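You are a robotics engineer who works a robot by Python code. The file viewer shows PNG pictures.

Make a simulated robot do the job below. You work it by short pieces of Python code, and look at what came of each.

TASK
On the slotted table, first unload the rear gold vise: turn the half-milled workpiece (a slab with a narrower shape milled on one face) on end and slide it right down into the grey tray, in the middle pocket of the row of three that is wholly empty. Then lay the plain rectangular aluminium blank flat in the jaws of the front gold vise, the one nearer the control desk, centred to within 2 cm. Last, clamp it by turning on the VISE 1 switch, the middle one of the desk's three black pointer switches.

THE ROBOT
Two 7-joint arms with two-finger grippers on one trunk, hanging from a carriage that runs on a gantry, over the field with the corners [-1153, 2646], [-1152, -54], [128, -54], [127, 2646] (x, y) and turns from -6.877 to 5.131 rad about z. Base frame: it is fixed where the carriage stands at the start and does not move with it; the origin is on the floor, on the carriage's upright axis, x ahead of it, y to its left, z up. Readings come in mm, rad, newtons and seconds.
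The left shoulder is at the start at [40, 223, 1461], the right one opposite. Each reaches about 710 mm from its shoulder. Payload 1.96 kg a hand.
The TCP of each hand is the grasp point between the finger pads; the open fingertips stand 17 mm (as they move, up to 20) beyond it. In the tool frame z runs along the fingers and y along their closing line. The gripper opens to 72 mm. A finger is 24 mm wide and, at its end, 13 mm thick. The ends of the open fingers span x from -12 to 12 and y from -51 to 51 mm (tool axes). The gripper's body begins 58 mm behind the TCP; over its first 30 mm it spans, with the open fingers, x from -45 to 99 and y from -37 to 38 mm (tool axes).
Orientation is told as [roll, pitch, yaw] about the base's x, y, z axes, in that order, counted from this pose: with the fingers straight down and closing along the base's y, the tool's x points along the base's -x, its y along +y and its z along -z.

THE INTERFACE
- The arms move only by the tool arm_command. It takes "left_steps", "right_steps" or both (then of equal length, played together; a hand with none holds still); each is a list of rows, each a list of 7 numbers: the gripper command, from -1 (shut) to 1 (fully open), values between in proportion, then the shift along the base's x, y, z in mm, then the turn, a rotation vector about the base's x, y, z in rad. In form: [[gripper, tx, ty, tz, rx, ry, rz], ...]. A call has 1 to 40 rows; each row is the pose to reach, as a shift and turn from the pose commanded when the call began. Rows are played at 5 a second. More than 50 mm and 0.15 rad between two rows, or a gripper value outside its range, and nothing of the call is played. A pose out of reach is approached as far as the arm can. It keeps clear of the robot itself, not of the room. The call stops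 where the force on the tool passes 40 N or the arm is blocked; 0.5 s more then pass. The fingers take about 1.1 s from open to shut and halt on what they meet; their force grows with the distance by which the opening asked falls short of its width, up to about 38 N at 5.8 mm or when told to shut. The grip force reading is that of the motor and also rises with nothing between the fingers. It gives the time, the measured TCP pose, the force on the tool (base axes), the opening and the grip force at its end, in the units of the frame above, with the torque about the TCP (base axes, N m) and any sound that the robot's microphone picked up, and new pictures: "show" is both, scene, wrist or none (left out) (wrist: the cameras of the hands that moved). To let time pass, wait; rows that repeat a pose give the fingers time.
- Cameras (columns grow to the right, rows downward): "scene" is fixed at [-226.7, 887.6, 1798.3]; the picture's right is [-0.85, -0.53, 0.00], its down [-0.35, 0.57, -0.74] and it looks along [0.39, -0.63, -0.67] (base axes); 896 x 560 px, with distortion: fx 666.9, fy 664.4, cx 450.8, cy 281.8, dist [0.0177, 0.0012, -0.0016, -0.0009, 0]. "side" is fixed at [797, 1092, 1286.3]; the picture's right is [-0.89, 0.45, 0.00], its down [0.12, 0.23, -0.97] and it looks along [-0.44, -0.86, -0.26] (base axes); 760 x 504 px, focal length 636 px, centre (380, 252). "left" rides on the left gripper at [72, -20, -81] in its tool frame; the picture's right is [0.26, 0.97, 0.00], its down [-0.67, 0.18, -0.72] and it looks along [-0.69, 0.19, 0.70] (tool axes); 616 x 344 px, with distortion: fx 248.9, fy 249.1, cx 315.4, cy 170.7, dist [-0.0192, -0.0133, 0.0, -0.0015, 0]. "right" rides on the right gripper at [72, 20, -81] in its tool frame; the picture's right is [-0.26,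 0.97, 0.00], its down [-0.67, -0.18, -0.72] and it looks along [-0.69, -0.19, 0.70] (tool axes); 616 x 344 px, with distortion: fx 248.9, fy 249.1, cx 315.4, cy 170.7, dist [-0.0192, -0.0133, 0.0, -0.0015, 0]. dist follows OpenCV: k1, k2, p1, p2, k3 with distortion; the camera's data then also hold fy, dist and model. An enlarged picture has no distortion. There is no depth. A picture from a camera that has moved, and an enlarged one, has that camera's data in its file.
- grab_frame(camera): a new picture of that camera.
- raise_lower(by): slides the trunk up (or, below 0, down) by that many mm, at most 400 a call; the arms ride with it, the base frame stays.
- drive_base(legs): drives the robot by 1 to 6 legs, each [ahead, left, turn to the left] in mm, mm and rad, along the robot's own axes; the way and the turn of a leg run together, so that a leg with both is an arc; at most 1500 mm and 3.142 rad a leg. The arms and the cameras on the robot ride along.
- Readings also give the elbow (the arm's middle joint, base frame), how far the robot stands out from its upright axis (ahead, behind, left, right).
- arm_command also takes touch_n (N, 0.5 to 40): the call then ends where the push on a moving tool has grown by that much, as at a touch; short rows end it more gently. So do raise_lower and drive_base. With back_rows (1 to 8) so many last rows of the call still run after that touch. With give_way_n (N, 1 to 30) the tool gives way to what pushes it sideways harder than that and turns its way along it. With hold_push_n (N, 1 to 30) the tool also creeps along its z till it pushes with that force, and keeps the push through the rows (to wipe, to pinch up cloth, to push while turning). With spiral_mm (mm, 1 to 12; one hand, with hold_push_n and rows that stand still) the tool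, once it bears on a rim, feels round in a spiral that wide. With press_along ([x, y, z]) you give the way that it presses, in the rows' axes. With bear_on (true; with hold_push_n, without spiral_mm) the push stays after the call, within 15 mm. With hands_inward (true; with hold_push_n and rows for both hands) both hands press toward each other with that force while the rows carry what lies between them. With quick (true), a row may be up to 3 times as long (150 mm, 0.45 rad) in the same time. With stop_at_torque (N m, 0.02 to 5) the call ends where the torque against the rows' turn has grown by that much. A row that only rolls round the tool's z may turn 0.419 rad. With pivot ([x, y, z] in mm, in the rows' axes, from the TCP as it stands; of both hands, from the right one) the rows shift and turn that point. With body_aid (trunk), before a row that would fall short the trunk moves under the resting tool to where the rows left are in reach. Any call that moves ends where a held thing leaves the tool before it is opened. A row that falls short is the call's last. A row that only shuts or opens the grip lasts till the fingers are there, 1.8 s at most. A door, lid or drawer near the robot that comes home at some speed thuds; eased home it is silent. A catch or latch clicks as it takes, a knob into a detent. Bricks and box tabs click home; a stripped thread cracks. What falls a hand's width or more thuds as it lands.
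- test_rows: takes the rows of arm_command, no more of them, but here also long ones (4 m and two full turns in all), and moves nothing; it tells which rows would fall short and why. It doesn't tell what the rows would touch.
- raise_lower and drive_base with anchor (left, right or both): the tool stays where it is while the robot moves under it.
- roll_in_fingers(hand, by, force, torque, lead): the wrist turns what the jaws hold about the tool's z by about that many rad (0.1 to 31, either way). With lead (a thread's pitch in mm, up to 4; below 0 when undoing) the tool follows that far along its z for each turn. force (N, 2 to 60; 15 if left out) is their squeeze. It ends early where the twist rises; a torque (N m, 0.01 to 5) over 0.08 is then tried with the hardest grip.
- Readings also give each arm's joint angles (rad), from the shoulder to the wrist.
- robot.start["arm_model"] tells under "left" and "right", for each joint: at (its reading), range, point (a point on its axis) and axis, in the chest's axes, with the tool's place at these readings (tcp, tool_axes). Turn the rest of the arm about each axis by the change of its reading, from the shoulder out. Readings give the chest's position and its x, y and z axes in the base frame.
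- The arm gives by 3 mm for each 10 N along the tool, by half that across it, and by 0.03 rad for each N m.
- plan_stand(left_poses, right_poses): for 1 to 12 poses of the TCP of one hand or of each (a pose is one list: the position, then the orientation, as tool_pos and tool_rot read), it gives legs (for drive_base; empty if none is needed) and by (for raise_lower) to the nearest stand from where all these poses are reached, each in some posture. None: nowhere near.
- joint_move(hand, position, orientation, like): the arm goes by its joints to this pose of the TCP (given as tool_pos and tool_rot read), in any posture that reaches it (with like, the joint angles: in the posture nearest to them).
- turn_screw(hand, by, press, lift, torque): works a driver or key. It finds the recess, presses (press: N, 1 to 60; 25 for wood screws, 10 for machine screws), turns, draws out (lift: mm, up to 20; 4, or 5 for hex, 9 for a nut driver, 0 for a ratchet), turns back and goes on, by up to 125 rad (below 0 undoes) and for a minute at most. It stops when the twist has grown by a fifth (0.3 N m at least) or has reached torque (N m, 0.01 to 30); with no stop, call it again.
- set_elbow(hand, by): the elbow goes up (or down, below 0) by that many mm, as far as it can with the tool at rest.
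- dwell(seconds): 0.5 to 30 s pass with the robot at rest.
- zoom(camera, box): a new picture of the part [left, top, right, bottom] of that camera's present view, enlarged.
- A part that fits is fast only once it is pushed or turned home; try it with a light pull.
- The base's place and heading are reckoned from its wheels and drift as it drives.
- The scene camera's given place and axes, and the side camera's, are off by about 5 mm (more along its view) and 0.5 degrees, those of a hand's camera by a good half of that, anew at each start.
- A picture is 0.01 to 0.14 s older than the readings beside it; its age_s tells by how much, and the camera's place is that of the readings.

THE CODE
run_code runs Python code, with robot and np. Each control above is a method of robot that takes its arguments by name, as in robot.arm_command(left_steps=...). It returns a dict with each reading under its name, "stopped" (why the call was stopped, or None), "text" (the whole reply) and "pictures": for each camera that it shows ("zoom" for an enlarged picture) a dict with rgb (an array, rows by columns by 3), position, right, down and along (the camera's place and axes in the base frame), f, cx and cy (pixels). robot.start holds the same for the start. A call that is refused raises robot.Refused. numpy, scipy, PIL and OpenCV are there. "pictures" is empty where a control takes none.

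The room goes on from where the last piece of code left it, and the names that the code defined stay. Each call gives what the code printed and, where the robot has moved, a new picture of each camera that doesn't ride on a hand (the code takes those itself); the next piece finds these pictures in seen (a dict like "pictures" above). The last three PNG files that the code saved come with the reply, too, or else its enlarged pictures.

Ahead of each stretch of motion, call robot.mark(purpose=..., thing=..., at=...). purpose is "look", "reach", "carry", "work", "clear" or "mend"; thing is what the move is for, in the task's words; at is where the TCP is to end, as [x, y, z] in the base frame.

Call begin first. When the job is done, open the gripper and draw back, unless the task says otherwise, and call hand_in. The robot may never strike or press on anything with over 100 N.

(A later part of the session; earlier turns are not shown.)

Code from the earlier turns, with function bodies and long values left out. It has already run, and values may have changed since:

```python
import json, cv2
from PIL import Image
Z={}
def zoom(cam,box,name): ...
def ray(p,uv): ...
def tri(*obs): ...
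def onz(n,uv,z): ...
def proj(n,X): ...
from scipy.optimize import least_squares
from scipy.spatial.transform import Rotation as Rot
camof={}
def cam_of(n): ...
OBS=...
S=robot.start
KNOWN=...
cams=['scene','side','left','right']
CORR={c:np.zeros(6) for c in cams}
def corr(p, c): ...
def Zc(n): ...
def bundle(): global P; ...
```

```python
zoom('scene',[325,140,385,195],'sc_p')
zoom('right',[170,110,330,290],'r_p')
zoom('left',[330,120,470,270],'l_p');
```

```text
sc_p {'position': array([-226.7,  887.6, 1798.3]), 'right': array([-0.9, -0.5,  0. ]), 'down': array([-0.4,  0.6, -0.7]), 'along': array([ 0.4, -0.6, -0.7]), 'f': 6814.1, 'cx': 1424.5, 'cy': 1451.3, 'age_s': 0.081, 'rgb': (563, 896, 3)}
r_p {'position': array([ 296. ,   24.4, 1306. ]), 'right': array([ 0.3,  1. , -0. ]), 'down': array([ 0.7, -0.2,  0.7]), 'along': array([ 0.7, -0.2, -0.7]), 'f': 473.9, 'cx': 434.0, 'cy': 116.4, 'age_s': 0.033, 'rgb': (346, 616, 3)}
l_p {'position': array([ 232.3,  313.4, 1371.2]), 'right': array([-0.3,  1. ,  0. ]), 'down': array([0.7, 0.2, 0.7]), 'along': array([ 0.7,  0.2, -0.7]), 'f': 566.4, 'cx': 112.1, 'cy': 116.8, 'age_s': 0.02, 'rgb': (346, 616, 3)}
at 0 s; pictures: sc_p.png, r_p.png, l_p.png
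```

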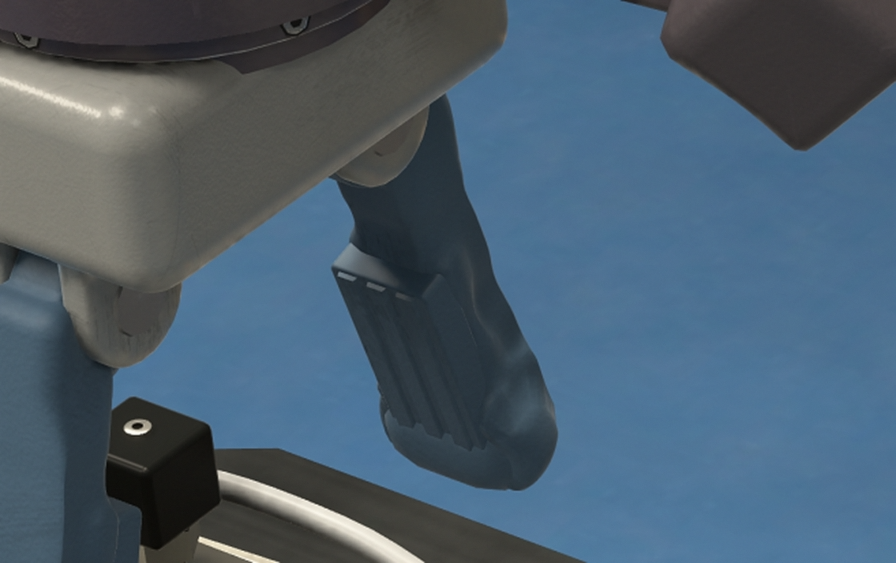

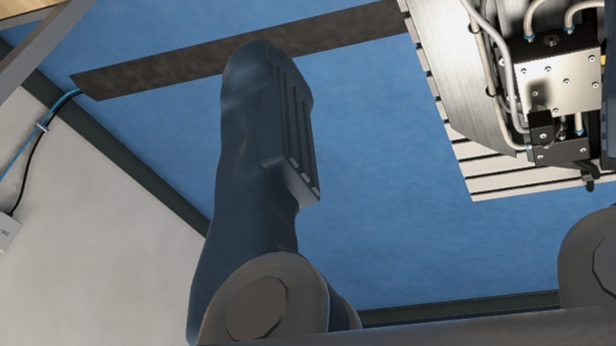

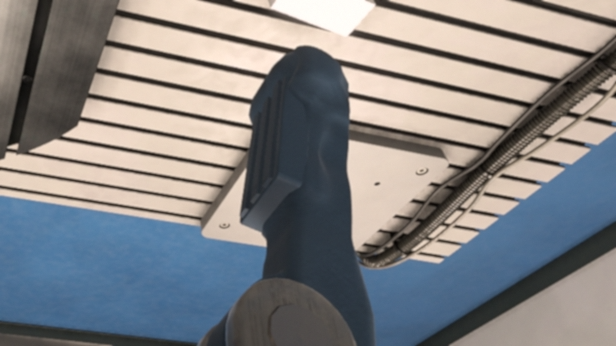

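```python
zoom('scene',[560,380,650,460],'sc_s')
zoom('side',[520,265,640,340],'si_s')
zoom('scene',[235,440,340,550],'sc_t2');
```

```text
sc_s {'position': array([-226.7,  887.6, 1798.3]), 'right': array([-0.9, -0.5,  0. ]), 'down': array([-0.4,  0.6, -0.7]), 'along': array([ 0.4, -0.6, -0.7]), 'f': 4678.7, 'cx': -633.5, 'cy': -692.0, 'age_s': 0.081, 'rgb': (563, 896, 3)}
si_s {'position': array([ 797. , 1092. , 1286.3]), 'right': array([-0.9,  0.5,  0. ]), 'down': array([ 0.1,  0.2, -1. ]), 'along': array([-0.4, -0.9, -0.3]), 'f': 4030.9, 'cx': -886.7, 'cy': -67.8, 'age_s': 0.114, 'rgb': (504, 760, 3)}
sc_t2 {'position': array([-226.7,  887.6, 1798.3]), 'right': array([-0.9, -0.5,  0. ]), 'down': array([-0.4,  0.6, -0.7]), 'along': array([ 0.4, -0.6, -0.7]), 'f': 3407.0, 'cx': 1279.4, 'cy': -810.1, 'age_s': 0.081, 'rgb': (563, 896, 3)}
at 0 s; pictures: sc_s.png, si_s.png, sc_t2.png
```

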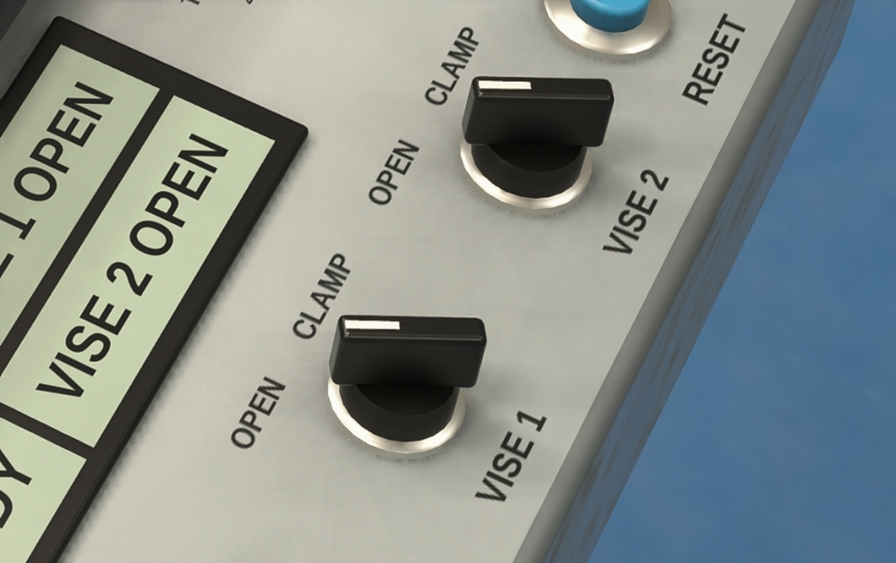

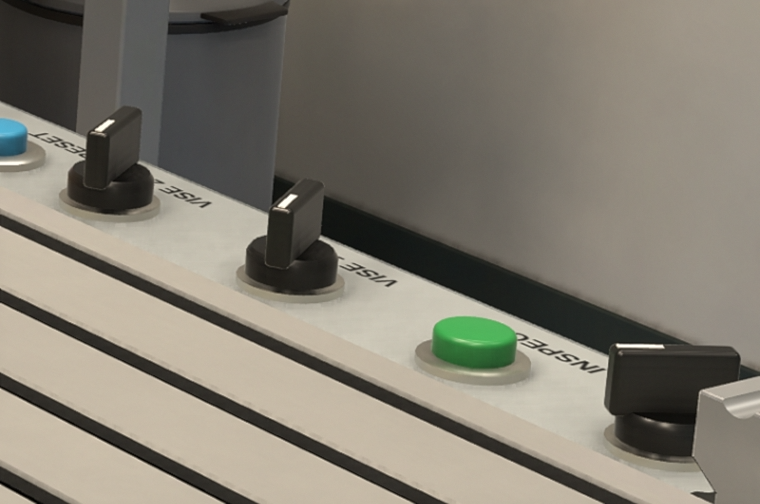

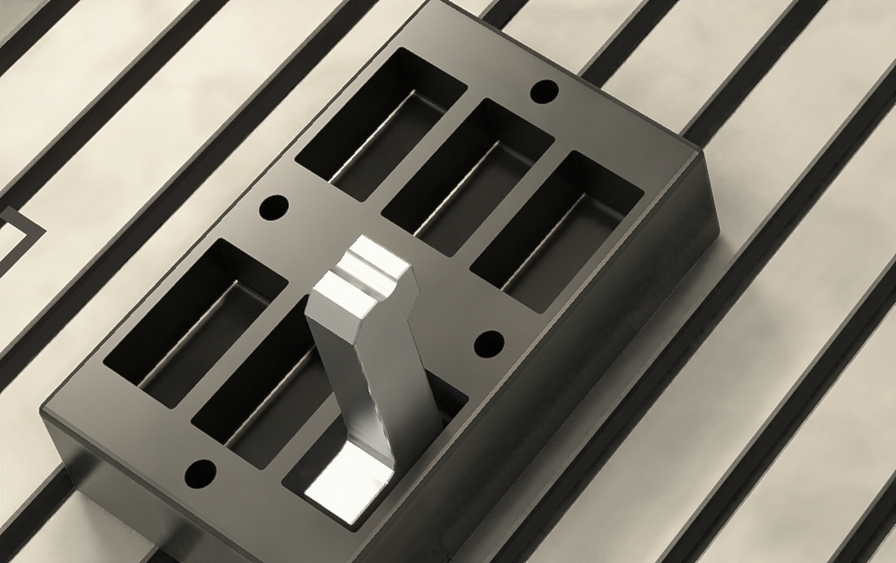

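```python
def tc(*obs): return tri(*[(Zc(n),uv) for n,uv in obs])
L0=np.array(S['left_tool_pos'])
for n,a,b in [('pad top x+',(332,266),(254,309)),('pad top x-',(422,297),(313,310)),('pad low',(430,435),(267,429)),('pad low2',(463,448),(281,429))]:
    X,e=tc(('sc_p',a),('si_lf',b));print(n,X-L0,e)
print('switch white',tc(('sc_s',(345,325)),('si_s',(281,208))),tc(('sc_s',(399,325)),('si_s',(293,195))),tc(('sc_s',(486,327)),('si_s',(312,180))))
print('sw2 white',tc(('sc_s',(479,85)),('si_s',(98,132))),tc(('sc_s',(531,86)),('si_s',(110,120))))
print('green',tc(('sc_d',(471,353)),('si_s',(475,330))))
print('ring white',tc(('sc_d',(417,400)),('si_s',(617,347))),tc(('sc_d',(447,434)),('si_s',(738,349))))
print('fin part',tc(('sc_t2',(361,235)),('si_t',(466,47))),tc(('sc_t2',(411,264)),('si_t',(503,40))),tc(('sc_t2',(313,287)),('si_t',(508,65))),tc(('sc_t2',(363,317)),('si_t',(544,57))))
def onplane(n,uv,ax,val):
    o,d=ray(Zc(n),uv); return o+d*(val-o[ax])/d[ax]
print('pocket bottom',onplane('sc_t2',(498,143),0,268.5),onplane('sc_t2',(498,143),1,537.5))
for uv in [(486,96),(557,138),(451,259),(379,213)]: print('pocket',onplane('sc_t2',uv,2,946.5))
print('grips')
print(tc(('sc_j',(254,279)),('si_j',(301,186))),tc(('sc_j',(217,264)),('si_j',(254,189))),tc(('sc_j',(438,355)),('si_j',(521,161))),tc(('sc_j',(478,370)),('si_j',(566,158))))
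print('ledge',tc(('sc_j',(402,343)),('si_j',(481,168))))
for uv in [(227,190),(231,163),(277,181),(283,153),(314,170),(322,143),(366,158),(375,130),(203,305),(207,285),(243,298),(249,278),(275,291),(280,271),(318,281),(325,262)]: print(uv,onplane('r_j',uv,2,1072.5))
```

```text
pad top x+ [  8.4 -30.4  20.5] [0.5 0.5]
pad top x- [ -7.7 -29.4  21. ] [0. 0.]
pad low [  0.3 -36.7  -7.4] [0. 0.]
pad low2 [ -4.5 -37.4  -7.8] [0.4 0.4]
switch white (array([-65.5, 199.1, 871.3]), array([0., 0.])) (array([-76.5, 192.6, 871.8]), array([0.1, 0.1])) (array([-94.3, 181.7, 870.8]), array([0.1, 0.1]))
sw2 white (array([-65.3, 114.1, 871.2]), array([0., 0.])) (array([-76.4, 107.4, 871.5]), array([0.3, 0.3]))
green (array([-79.6, 267.6, 852.3]), array([0.3, 0.3]))
ring white (array([-65.6, 333.3, 871.7]), array([0.3, 0.3])) (array([-94.7, 348.1, 872.2]), array([1.4, 1.4]))
fin part (array([ 230.9,  612.5, 1012.4]), array([0.4, 0.4])) (array([ 213.8,  612.4, 1012.3]), array([0.2, 0.2])) (array([ 230.9,  630. , 1012.3]), array([0.3, 0.3])) (array([ 214.1,  629.8, 1012.2]), array([0.1, 0.1]))
pocket bottom [268.5 538.3 924.2] [269.7 537.5 922.2]
pocket [269.4 537.3 946.5]
pocket [242.6 537.1 946.5]
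pocket [242.3 582.1 946.5]
pocket [269.3 581.9 946.5]
grips
(array([ 488.3,  196.4, 1068.5]), array([0.1, 0.1])) (array([ 498.4,  196.4, 1068.7]), array([0.1, 0.1])) (array([ 439. ,  196.6, 1068.7]), array([0.1, 0.1])) (array([ 428.7,  196.3, 1068.5]), array([0.2, 0.2]))
ledge (array([ 448.3,  196.9, 1068.2]), array([0., 0.]))
(227, 190) [ 438.5  144.3 1072.5]
(231, 163) [ 426.9  143.7 1072.5]
(277, 181) [ 439.8  163.5 1072.5]
(283, 153) [ 428.   162.9 1072.5]
(314, 170) [ 438.8  176.9 1072.5]
(322, 143) [ 427.8  176.7 1072.5]
(366, 158) [ 438.9  195.5 1072.5]
(375, 130) [ 427.8  194.9 1072.5]
(203, 305) [ 498.   144.4 1072.5]
(207, 285) [ 486.1  144.3 1072.5]
(243, 298) [ 498.6  162.6 1072.5]
(249, 278) [ 487.1  162.8 1072.5]
(275, 291) [ 498.3  176.6 1072.5]
(280, 271) [ 486.8  176.  1072.5]
(318, 281) [ 497.5  194.8 1072.5]
(325, 262) [ 487.   194.8 1072.5]
at 0 s; pictures: none, as the robot has not moved
```

```python
print('v2 jaw plate x- near',tc(('sc_w',(440,413)),('si_w',(543,254)),('r_w',(362,139))))
print('v2 jaw base x- near',tc(('sc_w',(504,460)),('si_w',(628,271))))
for uv in [(200,290),(310,281),(159,243)]: print('x+ plate',onplane('si_w',uv,1,197))
for uv in [(341,237),(372,236),(406,232),(446,228),(345,318),(380,324)]: print('head',onplane('si_w',uv,1,219.8))
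for uv in [(337,365),(353,430),(573,197),(581,243)]: print('x- face',onplane('sc_w',uv,0,610.4))
for uv in [(157,151),(166,236),(176,176),(183,235)]: print('x+ face',onplane('si_w',uv,0,652))
print('vise base notch',tc(('sc_v',(203,382)),('si_v',(243,400))))
AM=S['arm_model']
def fk(side,q,full=False):
    m=AM[side];R=np.eye(3);t=np.zeros(3);pts=[]
    for i in range(7):
        a=np.array(m['axis'][i]);a=a/np.linalg.norm(a);p=np.array(m['point'][i])
        pts.append(R@p+t)
        Ri=Rot.from_rotvec(a*(q[i]-m['at'][i])).as_matrix()
        t=R@(p-Ri@p)+t;R=R@Ri
    out=(R@np.array(m['tcp'])+t,R@np.array(m['tool_axes']).T)
    return out+(pts,) if full else out
def ik(side,pos,R,q0,w=2.0):
    rg=np.array(AM[side]['range']);q0=np.clip(q0,rg[:,0]+.02,rg[:,1]-.02)
    def f(q):
        p,M=fk(side,q)
        return np.r_[p-pos,200*Rot.from_matrix(M@R.T).as_rotvec(),w*(q-q0),8*np.maximum(0,.3-(q-rg[:,0])),8*np.maximum(0,.3-(rg[:,1]-q))]
    s=least_squares(f,q0,bounds=(rg[:,0],rg[:,1]));return s.x,np.linalg.norm(s.fun[:6])
R0=np.diag([-1.,1,-1])
def RR(rpy): return Rot.from_euler('xyz',rpy).as_matrix()@R0
def rpy(R): return Rot.from_matrix(R@R0.T).as_euler('xyz')
def Rz(d): return Rot.from_euler('z',d,degrees=True).as_matrix()
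def Rx(d): return Rot.from_euler('x',d,degrees=True).as_matrix()
def Ry(d): return Rot.from_euler('y',d,degrees=True).as_matrix()
Rg=Rx(-90)@Rz(90)@R0
print(Rg)
def slerp(A,B,t): return Rot.from_rotvec(t*Rot.from_matrix(B@A.T).as_rotvec()).as_matrix()@A
def sim(side,chest,way,q,n=8,head=0):
    H=Rz(head);p0,Ra=fk(side,q);p0=H@p0+chest;Ra=H@Ra
    for name,p,R in way:
        e=0
        for t in np.linspace(0,1,n+1)[1:]:
            q,er=ik(side,H.T@(p0+(np.array(p)-p0)*t-chest),H.T@slerp(Ra,R,t),q);e=max(e,er)
        print(name,np.round(q,2).tolist(),'err',round(e,1),'elbow',H@fk(side,q,1)[2][3]+chest);p0,Ra=np.array(p,float),R
    return q
way=[('pre',(631,250,1090),Rg),('grasp',(631,200,1080),Rg),('lift',(631,205,1130),Rg),('above',(256,560,1050),R0),('in',(256,560,993),R0),('out',(256,560,1050),R0),('b above',(476,590,990),Rz(82.6)@R0),('b',(476,590,925),Rz(82.6)@R0),('up',(470,400,1120),Rz(90)@R0),('v1a',(463,170,1120),Rz(90)@R0),('v1',(463,170,1091),Rz(90)@R0),('v1up',(463,170,1150),Rz(90)@R0)]
for ch in [(122,60,1260),(122,130,1260),(122,200,1260)]:
    print(ch);sim('left',np.array(ch,float),way,np.array(AM['left']['at']))
```

```text
v2 jaw plate x- near (array([ 594.2,  197.4, 1062.3]), array([0.4, 0.2, 0.2]))
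v2 jaw base x- near (array([ 578.3,  197.6, 1057.2]), array([0.1, 0.1]))
x+ plate [ 656.4  197.  1062.3]
x+ plate [ 636.8  197.  1061.8]
x+ plate [ 662.8  197.  1071.9]
head [ 634.8  219.8 1074.9]
head [ 629.4  219.8 1074.5]
head [ 623.3  219.8 1074.5]
head [ 616.2  219.8 1074.5]
head [ 635.2  219.8 1059.9]
head [ 629.1  219.8 1058.1]
x- face [ 610.4  206.9 1074.2]
x- face [ 610.4  206.6 1058.1]
x- face [ 610.4  137.5 1074.4]
x- face [ 610.4  137.8 1063.1]
x+ face [ 652.   131.3 1074.5]
x+ face [ 652.   133.2 1058. ]
x+ face [ 652.   151.9 1073.8]
x+ face [ 652.   154.1 1062.7]
vise base notch (array([629.4, 233.3, 968. ]), array([0.2, 0.2]))
[[-0. -1.  0.]
 [-0.  0. -1.]
 [ 1. -0. -0.]]
(122, 60, 1260)
pre [1.23, 0.65, 1.58, 0.74, 0.08, -1.49, 1.16] err 0.0 elbow [ 373.4  418.4 1185.4]
grasp [1.21, 0.61, 1.59, 0.84, 0.07, -1.34, 1.15] err 0.0 elbow [ 377.   408.4 1178.4]
lift [1.3, 0.7, 1.62, 0.99, 0.12, -1.28, 1.21] err 0.0 elbow [ 371.2  429.5 1202.1]
above [2.68, 0.45, -1.27, 2.18, -0.34, -0.38, -1.16] err 0.0 elbow [ 268.7  420.3 1455.9]
in [2.57, 0.63, -1.15, 2.13, -0.3, -0.22, -1.15] err 0.0 elbow [ 277.1  457.6 1417.6]
out [2.67, 0.45, -1.27, 2.18, -0.35, -0.38, -1.15] err 0.0 elbow [ 270.8  419.7 1455.1]
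b above [2.22, 0.71, -0.36, 1.36, 0.12, -0.69, 0.59] err 0.0 elbow [ 329.8  459.9 1355.5]
b [1.96, 0.76, -0.22, 1.23, 0.06, -0.62, 0.62] err 0.0 elbow [ 343.3  466.7 1304.5]
up [2.77, 0.26, -0.22, 2.02, 0.21, -0.69, 1.13] err 0.0 elbow [ 277.9  356.7 1483.1]
v1a [2.71, -0.02, 0.46, 2.06, 0.22, -0.67, 1.85] err 0.0 elbow [ 294.4  266.4 1485.6]
v1 [2.61, -0.01, 0.47, 2.06, 0.27, -0.58, 1.84] err 0.0 elbow [ 315.4  267.5 1471.9]
v1up [2.68, 0.15, 0.65, 2.02, 0.54, -0.75, 1.74] err 0.0 elbow [ 297.1  305.1 1483.5]
(122, 130, 1260)
pre [1.23, 0.6, 1.5, 0.9, -0.19, -1.27, 1.37] err 0.0 elbow [ 378.4  477.5 1180.7]
grasp [1.22, 0.51, 1.48, 0.91, -0.19, -1.16, 1.35] err 0.0 elbow [ 387.4  455.3 1174.3]
lift [1.32, 0.6, 1.49, 1.07, -0.15, -1.1, 1.41] err 0.0 elbow [ 385.2  476.7 1201. ]
above [2.68, 0.29, -1.2, 2.46, -0.34, -0.23, -1.12] err 0.1 elbow [ 278.9  453.1 1471.9]
in [2.38, 0.44, -1.1, 2.39, -0.5, -0.02, -1.08] err 0.1 elbow [ 327.1  485.8 1414. ]
out [2.29, 0.19, -1.38, 2.45, -0.82, -0.21, -1.08] err 0.1 elbow [ 354.4  427.7 1421.3]
b above [2.1, 0.28, -0.73, 1.6, -0.57, -0.47, 1.1] err 0.1 elbow [ 384.8  441.9 1365.2]
b [1.9, 0.34, -0.63, 1.48, -0.53, -0.38, 1.13] err 0.0 elbow [ 396.5  455.7 1315.4]
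up [2.72, -0.13, -0.33, 2.1, -0.31, -0.65, 1.51] err 0.0 elbow [ 292.3  326.9 1485.9]
v1a [2.62, -0.12, 0.65, 1.91, 0.3, -0.73, 2.0] err 0.0 elbow [ 308.4  305.3 1472.2]
v1 [2.51, -0.1, 0.68, 1.91, 0.39, -0.63, 1.96] err 0.0 elbow [ 330.5  308.2 1455.7]
v1up [2.65, -0.05, 0.72, 1.88, 0.41, -0.81, 1.94] err 0.0 elbow [ 301.6  320.6 1479.4]
(122, 200, 1260)
pre [1.26, 0.48, 1.39, 0.93, -0.35, -1.1, 1.49] err 0.0 elbow [ 392.7  517.7 1179.9]
grasp [1.24, 0.34, 1.39, 0.87, -0.34, -1.03, 1.47] err 0.0 elbow [ 400.9  484.9 1171.9]
lift [1.36, 0.44, 1.38, 1.04, -0.31, -0.95, 1.53] err 0.0 elbow [ 402.8  508.3 1202. ]
above [1.74, -0.03, -1.61, 2.51, -1.47, -0.24, -0.93] err 34.2 elbow [ 419.5  443.7 1304. ]
in [1.56, -0.01, -1.38, 2.51, -1.47, 0.1, -0.92] err 33.0 elbow [ 422.9  446.6 1253.1]
out [1.74, -0.03, -1.61, 2.51, -1.47, -0.24, -0.93] err 34.2 elbow [ 419.5  443.8 1304. ]
b above [2.06, -0.0, -0.78, 1.79, -0.72, -0.33, 1.28] err 18.3 elbow [ 401.1  441.9 1365.5]
b [1.87, 0.06, -0.7, 1.68, -0.66, -0.22, 1.31] err 0.0 elbow [ 415.6  456.  1317. ]
up [2.77, -0.11, -0.01, 2.12, -0.14, -0.65, 1.68] err 0.0 elbow [ 281.   393.9 1491.7]
v1a [2.42, -0.19, 0.94, 1.66, 0.67, -0.77, 1.93] err 0.0 elbow [ 339.8  351.7 1439. ]
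v1 [2.15, -0.12, 1.16, 1.59, 1.07, -0.56, 1.74] err 0.0 elbow [ 381.8  365.5 1390.7]
v1up [2.27, -0.11, 1.23, 1.54, 1.17, -0.71, 1.67] err 0.0 elbow [ 363.8  368.6 1418.2]
at 0 s; pictures: none, as the robot has not moved
```

```python
ST=dict(robot.start)
def upd(r,side='left'):
    for k,v in r.items():
        if k!='pictures': ST[k]=v
    print('t',r.get('time'),'stopped',r.get('stopped'))
    for k in ('tool_pos','tool_rot','wrist_force','ft_torque','finger_gap','finger_force','joint angles','elbow'):
        if side+'_'+k in r: print('  ',k,r[side+'_'+k],end=';')
    print()
    print('  ',{k:v for k,v in r.items() if not k.startswith(('left_','right_')) and k not in('pictures','text','time','stopped','chest axes','stands out')})
    return r
def pose(side='left'): return np.array(ST[side+'_tool_pos'],float),RR(ST[side+'_tool_rot'])
def gv(mm): return float(np.clip(mm/36-1,-1,1))
def path(side,way,g0,g1=None,vmax=42,wmax=.13,blend=40,n=None,ramp=3):
    """way: [(pos,R)], rounded corners, eased ends; returns rows"""
    p0,Ra=pose(side);pts=[p0]+[np.array(w[0],float) for w in way];Rs=[Ra]+[w[1] for w in way]
    cost=[max(np.linalg.norm(pts[i+1]-pts[i])/vmax,np.linalg.norm(Rot.from_matrix(Rs[i+1]@Rs[i].T).as_rotvec())/wmax,1e-3) for i in range(len(way))]
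    cum=np.r_[0,np.cumsum(cost)];T=cum[-1]
    def at(s):
        s=min(max(s,0),T);i=min(np.searchsorted(cum,s,'right')-1,len(way)-1);u=(s-cum[i])/cost[i]
        return pts[i]+(pts[i+1]-pts[i])*u,slerp(Rs[i],Rs[i+1],u)
    def sm(s):
        h=min(blend/vmax,s,T-s)
        L=[at(s+d) for d in np.linspace(-h,h,9)]
        return np.mean([l[0] for l in L],0),Rot.from_matrix([l[1] for l in L]).mean().as_matrix()
    if n is None: n=int(np.ceil(T+ramp))
    k=np.arange(n)+.5;v=np.minimum(1,np.minimum(k,n-k)/ramp);s=np.cumsum(v)/v.sum()*T
    if g1 is None: g1=g0
    rows=[]
    for j,sj in enumerate(s):
        p,R=sm(min(sj,T));rows.append([g0+(g1-g0)*(j+1)/n]+list(map(float,p-p0))+list(map(float,Rot.from_matrix(R@Ra.T).as_rotvec())))
    return rows
Lr=path('left',[((511,197,1315),Rg)],1,1)
Rr=path('right',[((290,-215,1340),R0)],1,1,n=len(Lr))
print(len(Lr));print(robot.test_rows(left_steps=Lr,right_steps=Rr)['text'])
```

```text
20
every row is in reach
at 0 s; pictures: scene, side
```

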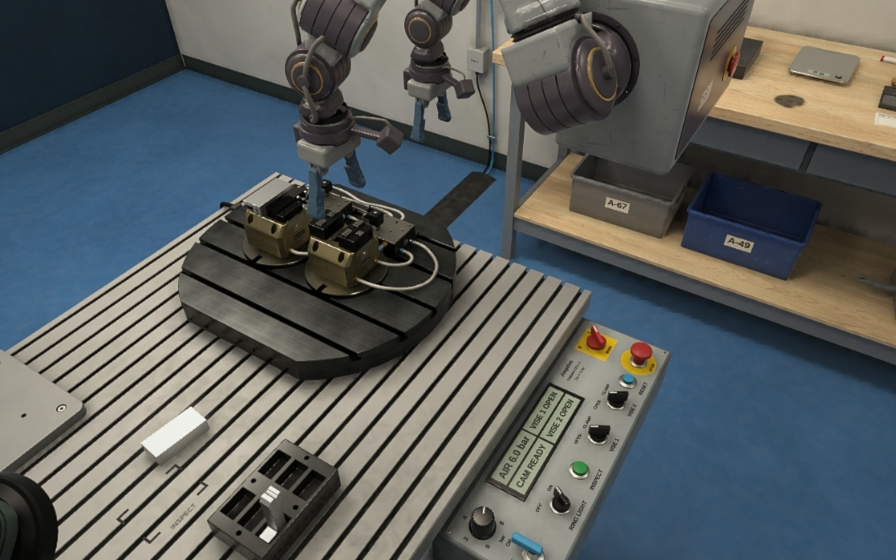

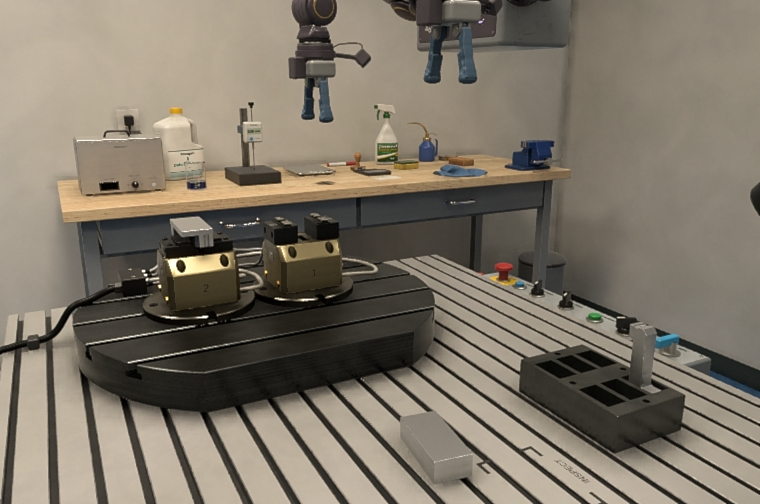

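```python
robot.mark(purpose='reach',thing='half-milled workpiece',at=[631,200,1080])
r=upd(robot.arm_command(left_steps=Lr,right_steps=Rr));upd(r,'right');
```

```text
t 4.5 stopped None
   tool_pos [512.7, 195.2, 1315.6];   tool_rot [0.543, 1.572, 2.117];   wrist_force [-0.4, -0.7, 0.6];   ft_torque [0.0, 0.02, 0.03];   finger_gap 72.1;   finger_force 0.0;   joint angles [1.279, 0.688, 1.58, 0.778, 0.077, -1.477, 1.21];   elbow [251.1, 365.8, 1399.8];
   {"left joints allow a turn about the tool's z of": [5.061, -2.443], "right joints allow a turn about the tool's z of": [3.142, -2.793], 'trunk travel left (down, up)': [-784.0, 56.0], 'robot x, y, heading': [1.8, -2.9, 0.004], 'chest position': [1.1, 0.7, 1459.4]}
t 4.5 stopped None
   tool_pos [289.3, -214.5, 1341.5];   tool_rot [0.001, -0.002, -0.002];   wrist_force [0.6, 0.1, -0.3];   ft_torque [0.0, 0.01, -0.04];   finger_gap 71.9;   finger_force 0.1;   joint angles [2.641, 0.731, 0.824, 2.33, 1.108, -0.576, -0.129];   elbow [156.8, -382.4, 1634.8];
   {"left joints allow a turn about the tool's z of": [5.061, -2.443], "right joints allow a turn about the tool's z of": [3.142, -2.793], 'trunk travel left (down, up)': [-784.0, 56.0], 'robot x, y, heading': [1.8, -2.9, 0.004], 'chest position': [1.1, 0.7, 1459.4]}
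at 5 s; pictures: scene, side
```

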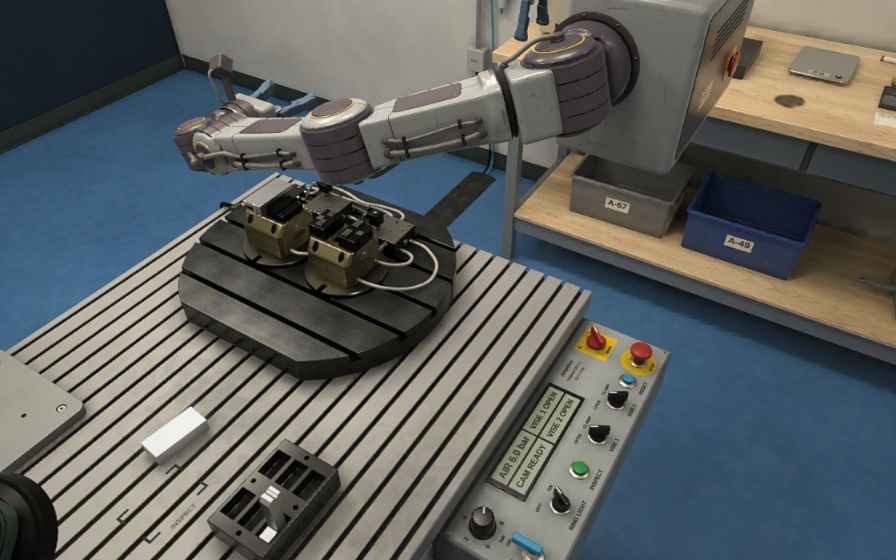

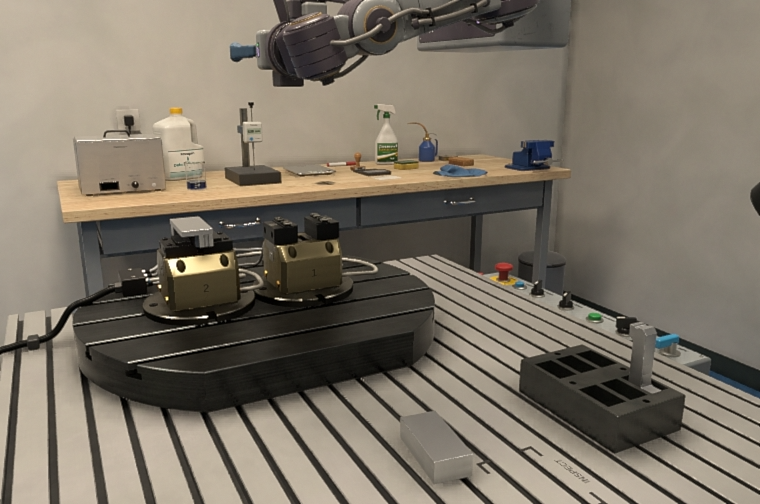

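```python
robot.mark(purpose='reach',thing='half-milled workpiece',at=[631,200,1080])
upd(robot.drive_base(legs=[[118,62,0]]))
upd(robot.raise_lower(by=-205))
def grab(cam,name,scale=2):
    p=robot.grab_frame(camera=cam)['pictures'][cam];Z[name]=p
    im=Image.fromarray(p['rgb']);im.resize((im.width*scale,im.height*scale),Image.LANCZOS).save(name+'.png');return p
def zoom(cam,box,name):
    r=robot.zoom(camera=cam,box=[int(b) for b in box]); p=r['pictures']['zoom']; Z[name]=p
    Image.fromarray(p['rgb']).save(name+'.png');return p
grab('left','l_1');print([proj(Zc('l_1'),P[k]) for k in 'ABCD'])
```

```text
t 6.0 stopped None
   tool_pos [627.9, 258.8, 1315.4];   tool_rot [-0.224, 1.571, 1.353];   wrist_force [0.3, -0.2, -0.1];   ft_torque [-0.01, 0.04, -0.01];   finger_gap 72.1;   finger_force 0.0;   joint angles [1.281, 0.684, 1.578, 0.773, 0.077, -1.478, 1.21];   elbow [364.0, 429.7, 1397.5];
   {'trunk travel left (down, up)': [-784.0, 56.0], 'robot x, y, heading': [116.6, 59.0, 0.001], 'chest position': [115.9, 60.5, 1460.9]}
t 9.2 stopped None
   tool_pos [628.1, 258.9, 1111.4];   tool_rot [-0.185, 1.569, 1.391];   wrist_force [0.0, 0.3, 0.1];   ft_torque [0.02, -0.02, -0.03];   finger_gap 72.1;   finger_force 0.0;   joint angles [1.279, 0.686, 1.576, 0.777, 0.061, -1.477, 1.222];   elbow [363.4, 426.0, 1191.8];
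   {'trunk travel left (down, up)': [-579.0, 261.0], 'robot x, y, heading': [116.9, 59.2, 0.001], 'chest position': [115.4, 61.1, 1257.5]}
[array([279.7,  75.9]), array([325.1,  87.9]), array([328.7, 153.3]), array([265.5, 140.2])]
at 9 s; pictures: scene, side, l_1.png
```

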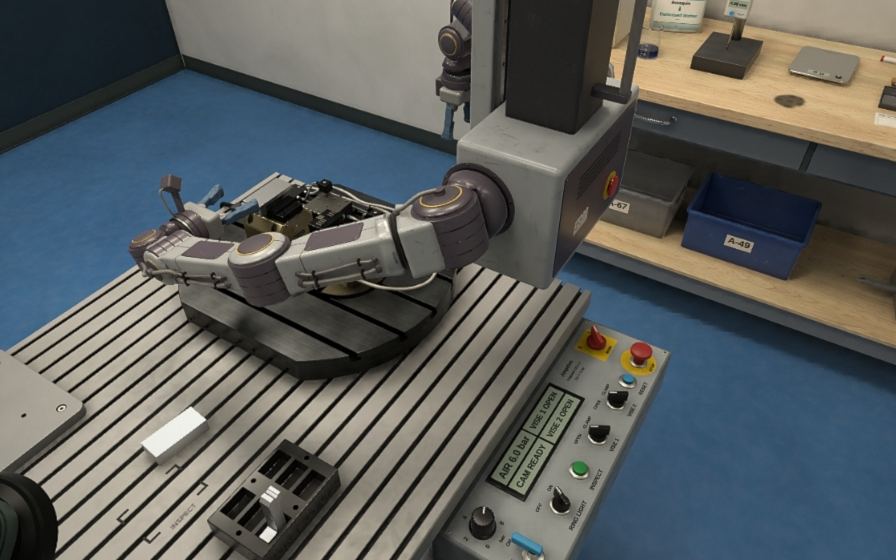

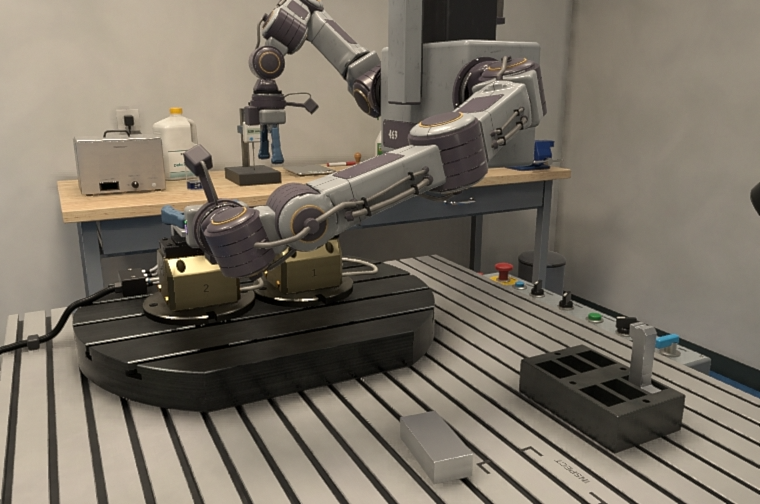

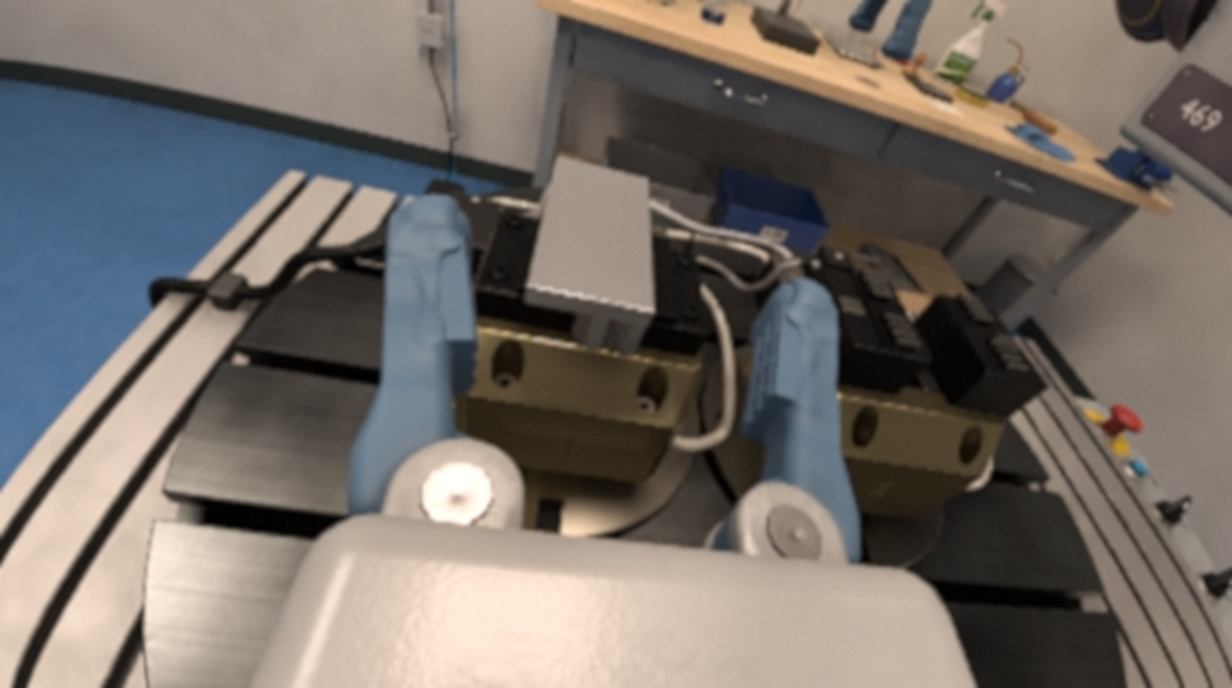

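```python
def show(name,pts=(),scale=2,out=None,gamma=1):
    im=Z[name]['rgb']
    if gamma!=1: im=(255*(im/255.)**gamma).astype(np.uint8)
    im=cv2.resize(im,None,fx=scale,fy=scale,interpolation=cv2.INTER_CUBIC)
    for X in pts:
        u,v=proj(Zc(name),X)*scale
        cv2.circle(im,(int(round(u)),int(round(v))),4,(255,0,0),1,cv2.LINE_AA)
    Image.fromarray(im).save((out or name)+'.png')
zoom('left',[225,65,375,185],'l_2');show('l_2',[P[k] for k in ['A','B','C','D','Cl','Dl','Cb']])
print([2*proj(Zc('l_2'),P[k]) for k in 'ABCD'])
```

```text
[array([498.8,  64.4]), array([760.8, 133.5]), array([780.8, 510.7]), array([417.7, 435.3])]
at 9 s; pictures: l_2.png
```

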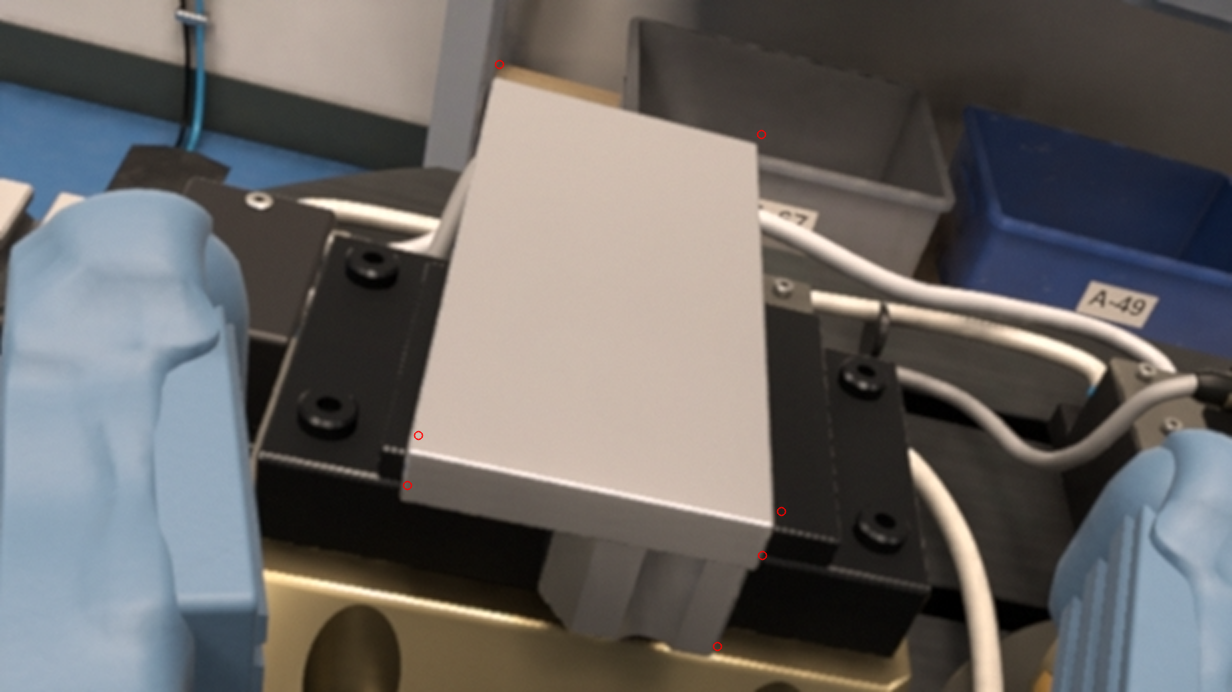

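```python
def fit_off(name,pairs,scale=2,raw=False):
    p=Z[name] if raw else Zc(name)
    s=least_squares(lambda d:np.concatenate([proj(p,X+d)-np.array(uv)/scale for X,uv in pairs]),np.zeros(3))
    return s.x,np.abs(s.fun).max()
pairs=[(P['A'],(496,78)),(P['B'],(756,144)),(P['C'],(773,523)),(P['D'],(408,450)),(P['Dl'],(400,499)),(P['Cl'],(756,568))]
print(fit_off('l_2',pairs),fit_off('l_2',pairs,raw=True))
# check the hand camera's correction against the symmetry of the finger pivots
p0,Ra=pose()
for nm,pc in (('raw',Z['l_1']),('corr',Zc('l_1'))):
    for uv in [(458,495),(794,535)]:
        o,d=ray(pc,np.array(uv)/2);o=Ra.T@(o-p0);d=Ra.T@d;print(nm,o+d*(13-o[0])/d[0])
```

```text
(array([ 0.4,  0.8, -1.6]), np.float64(1.415654006498471)) (array([ 1.6, -2. , -3.8]), np.float64(1.1077108575230454))
raw [ 13.  -25.3 -52.2]
raw [ 13.   18.9 -52.1]
corr [ 13.  -24.8 -53.9]
corr [ 13.   21.1 -53.8]
at 9 s; pictures: none, as the robot has not moved
```

```python
zoom('left',[170,90,440,290],'l_3')
Tw=lambda v:p0+Ra@np.array(v,float)
show('l_3',[Tw((sx*8,sy*29.5,-20.7)) for sx in(1,-1) for sy in (1,-1)]+[Tw((8,sy*36.5,7.5)) for sy in (1,-1)],scale=3)
print([tc(('si_lf',a),('sc_p',b))[0]-L0 for a,b in [((381,170),(136,310))]])
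```

```text
[array([ 0.5, 16.3, 46.6])]
at 9 s; pictures: l_3.png
```

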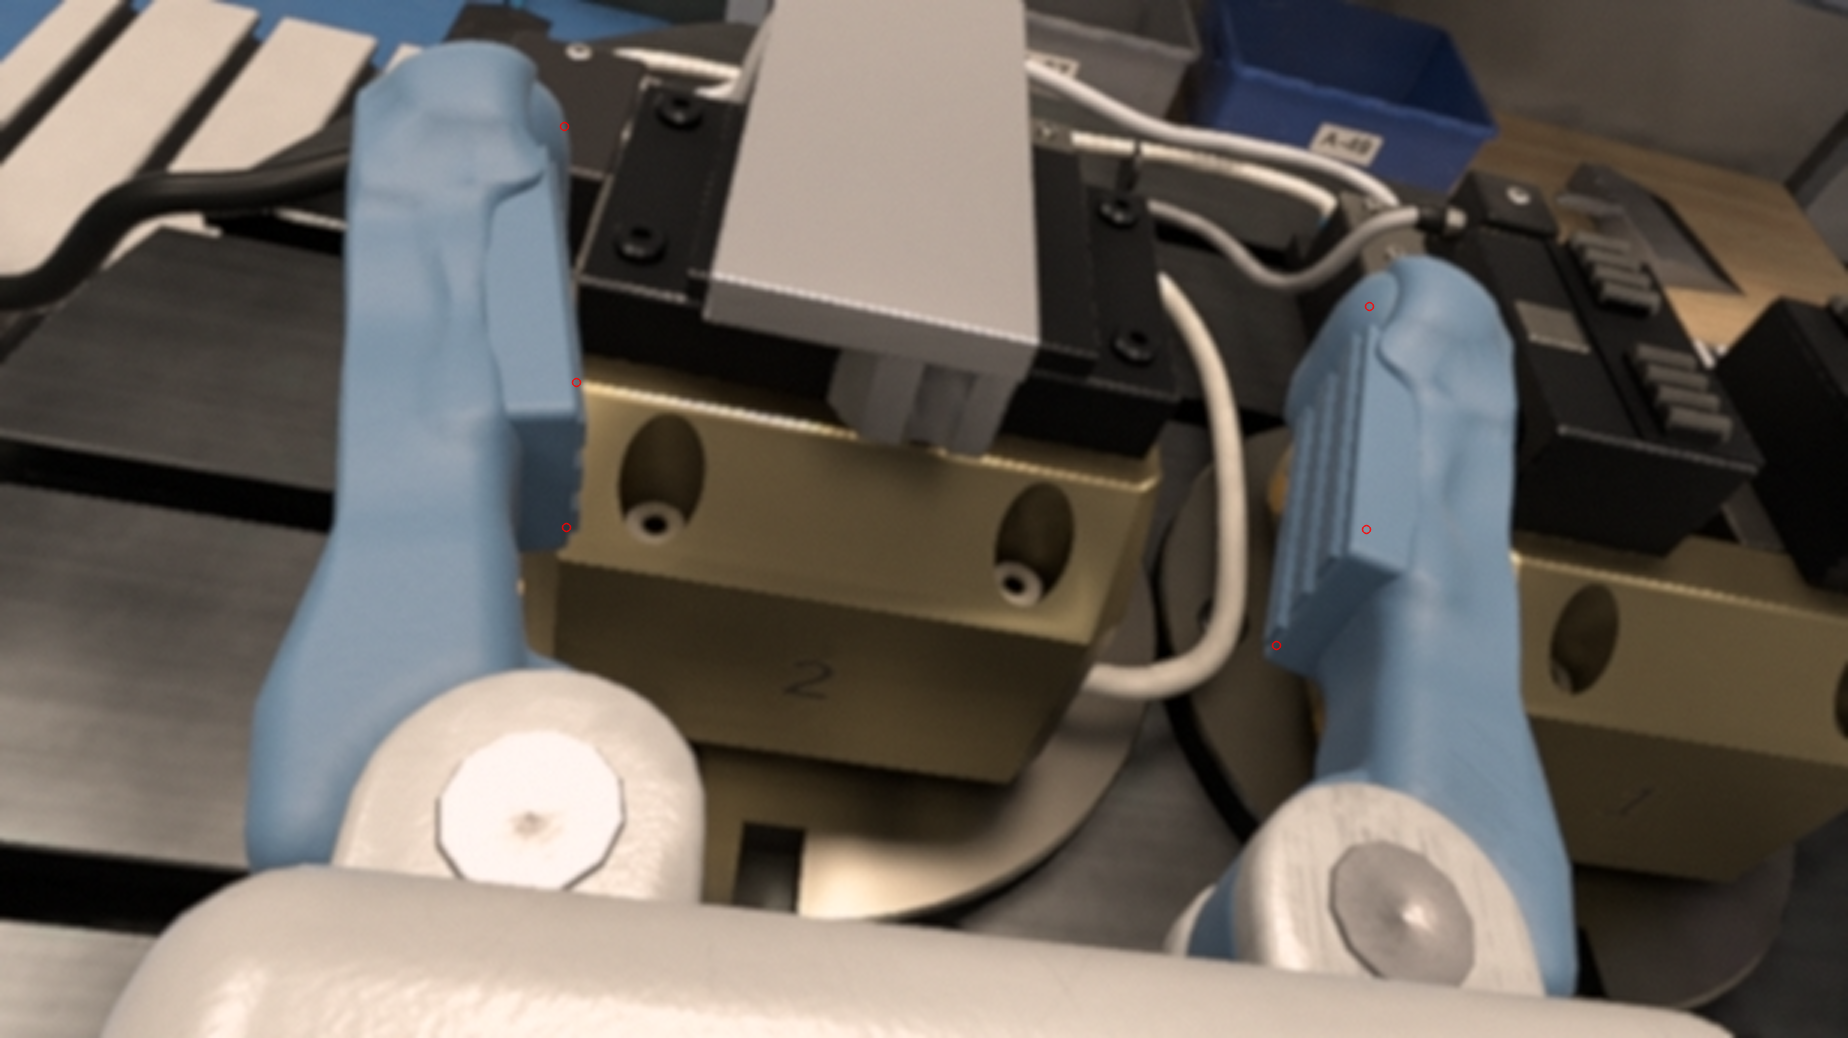

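```python
robot.mark(purpose='reach',thing='half-milled workpiece',at=[631.5,198,1078.5])
rows=path('left',[((631.5,222,1086),Rg),((631.5,198,1078.5),Rg)],1,gv(64),vmax=14,blend=12,ramp=2)
print(len(rows))
upd(robot.arm_command(left_steps=rows))
grab('left','l_4');zoom('scene',[200,160,320,240],'sc_4');zoom('side',[140,200,260,280],'si_4');
```

```text
8
t 11.2 stopped None
   tool_pos [631.9, 196.7, 1079.3];   tool_rot [-1.589, 1.568, -0.015];   wrist_force [0.6, 0.5, -0.4];   ft_torque [0.0, 0.02, -0.01];   finger_gap 63.9;   finger_force 0.0;   joint angles [1.215, 0.565, 1.581, 0.78, 0.04, -1.356, 1.18];   elbow [376.8, 404.3, 1175.5];
   {"left joints allow a turn about the tool's z of": [4.887, -2.443], 'trunk travel left (down, up)': [-579.0, 261.0], 'robot x, y, heading': [116.9, 59.2, 0.001], 'chest position': [115.4, 61.1, 1257.4]}
at 11 s; pictures: scene, side, l_4.png, sc_4.png, si_4.png
```

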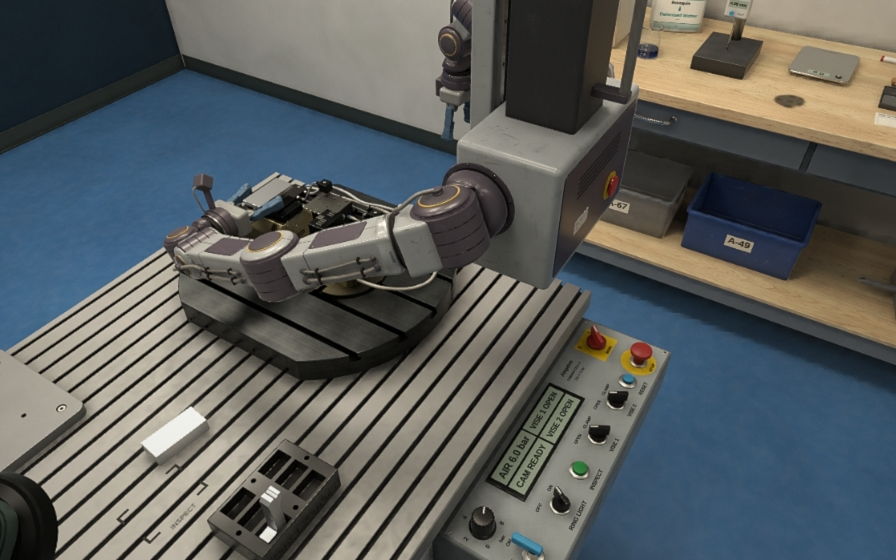

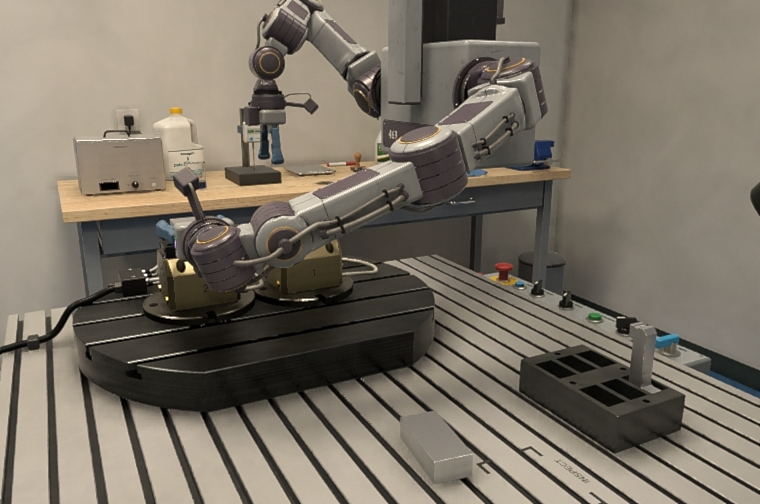

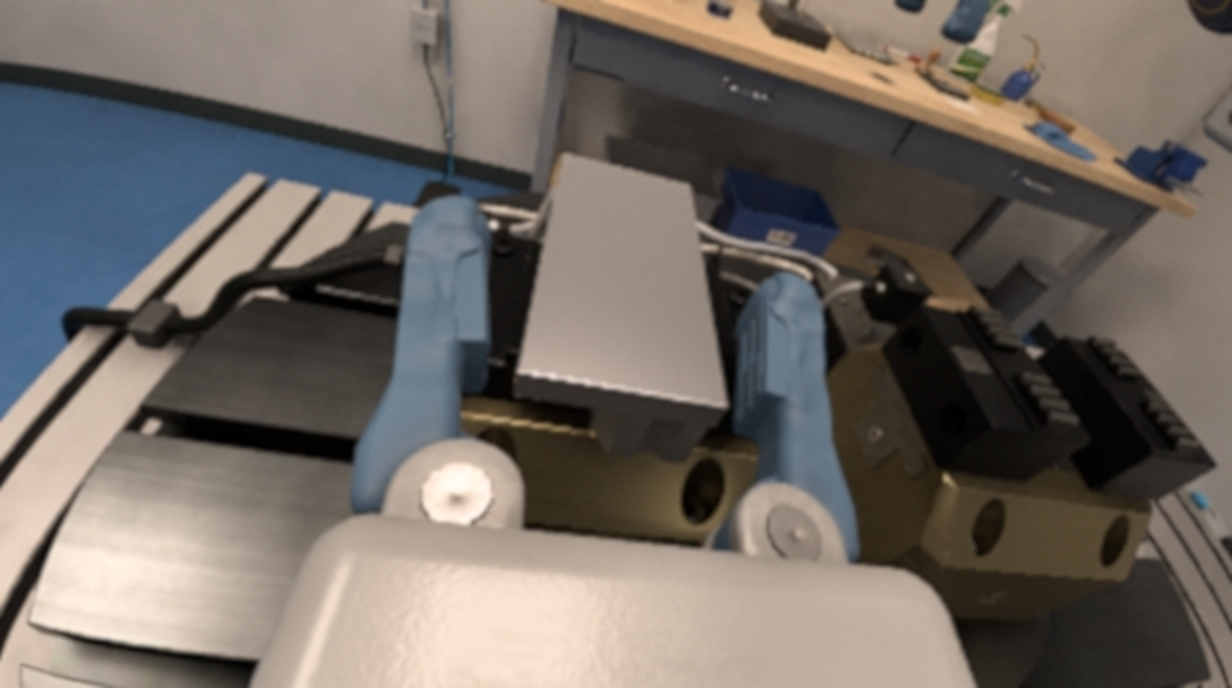

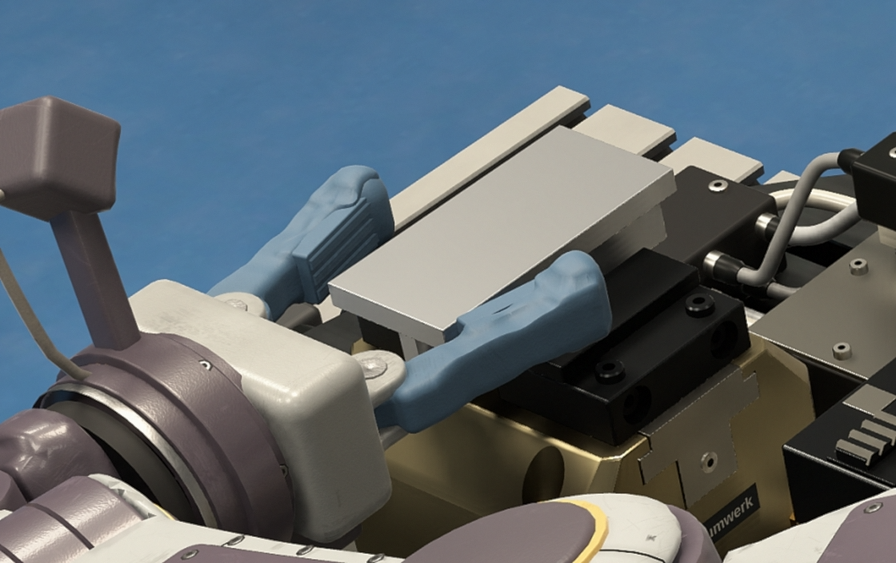

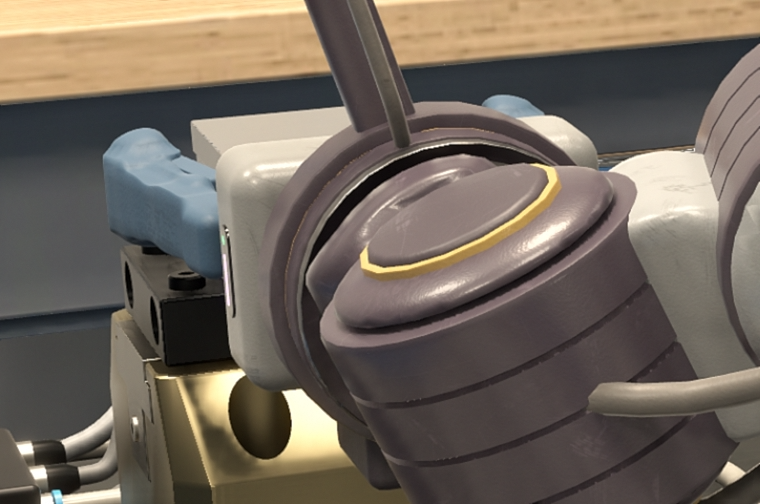

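```python
WB=[215,55,415,235]
zoom('left',WB,'l_5');POSE={'l_5':pose()};show('l_5',[],scale=2)
robot.mark(purpose='reach',thing='half-milled workpiece',at=[631.5,197,1079])
upd(robot.arm_command(left_steps=[[-1,0,0,0,0,0,0]]))
zoom('left',WB,'l_6');POSE['l_6']=pose();show('l_6',[],scale=2)
zoom('scene',[200,160,320,240],'sc_6');
```

```text
t 12.5 stopped None
   tool_pos [632.1, 197.1, 1079.1];   tool_rot [-1.319, 1.568, 0.254];   wrist_force [-0.8, 0.2, 0.0];   ft_torque [-0.04, 0.0, 0.05];   finger_gap 41.9;   finger_force 37.0;   joint angles [1.215, 0.564, 1.581, 0.777, 0.04, -1.356, 1.18];   elbow [376.4, 400.0, 1173.4];
   {"left joints allow a turn about the tool's z of": [4.887, -2.443], 'trunk travel left (down, up)': [-579.0, 261.0], 'robot x, y, heading': [116.9, 59.2, 0.001], 'chest position': [115.4, 61.1, 1257.4]}
at 13 s; pictures: scene, side, l_5.png, l_6.png, sc_6.png
```

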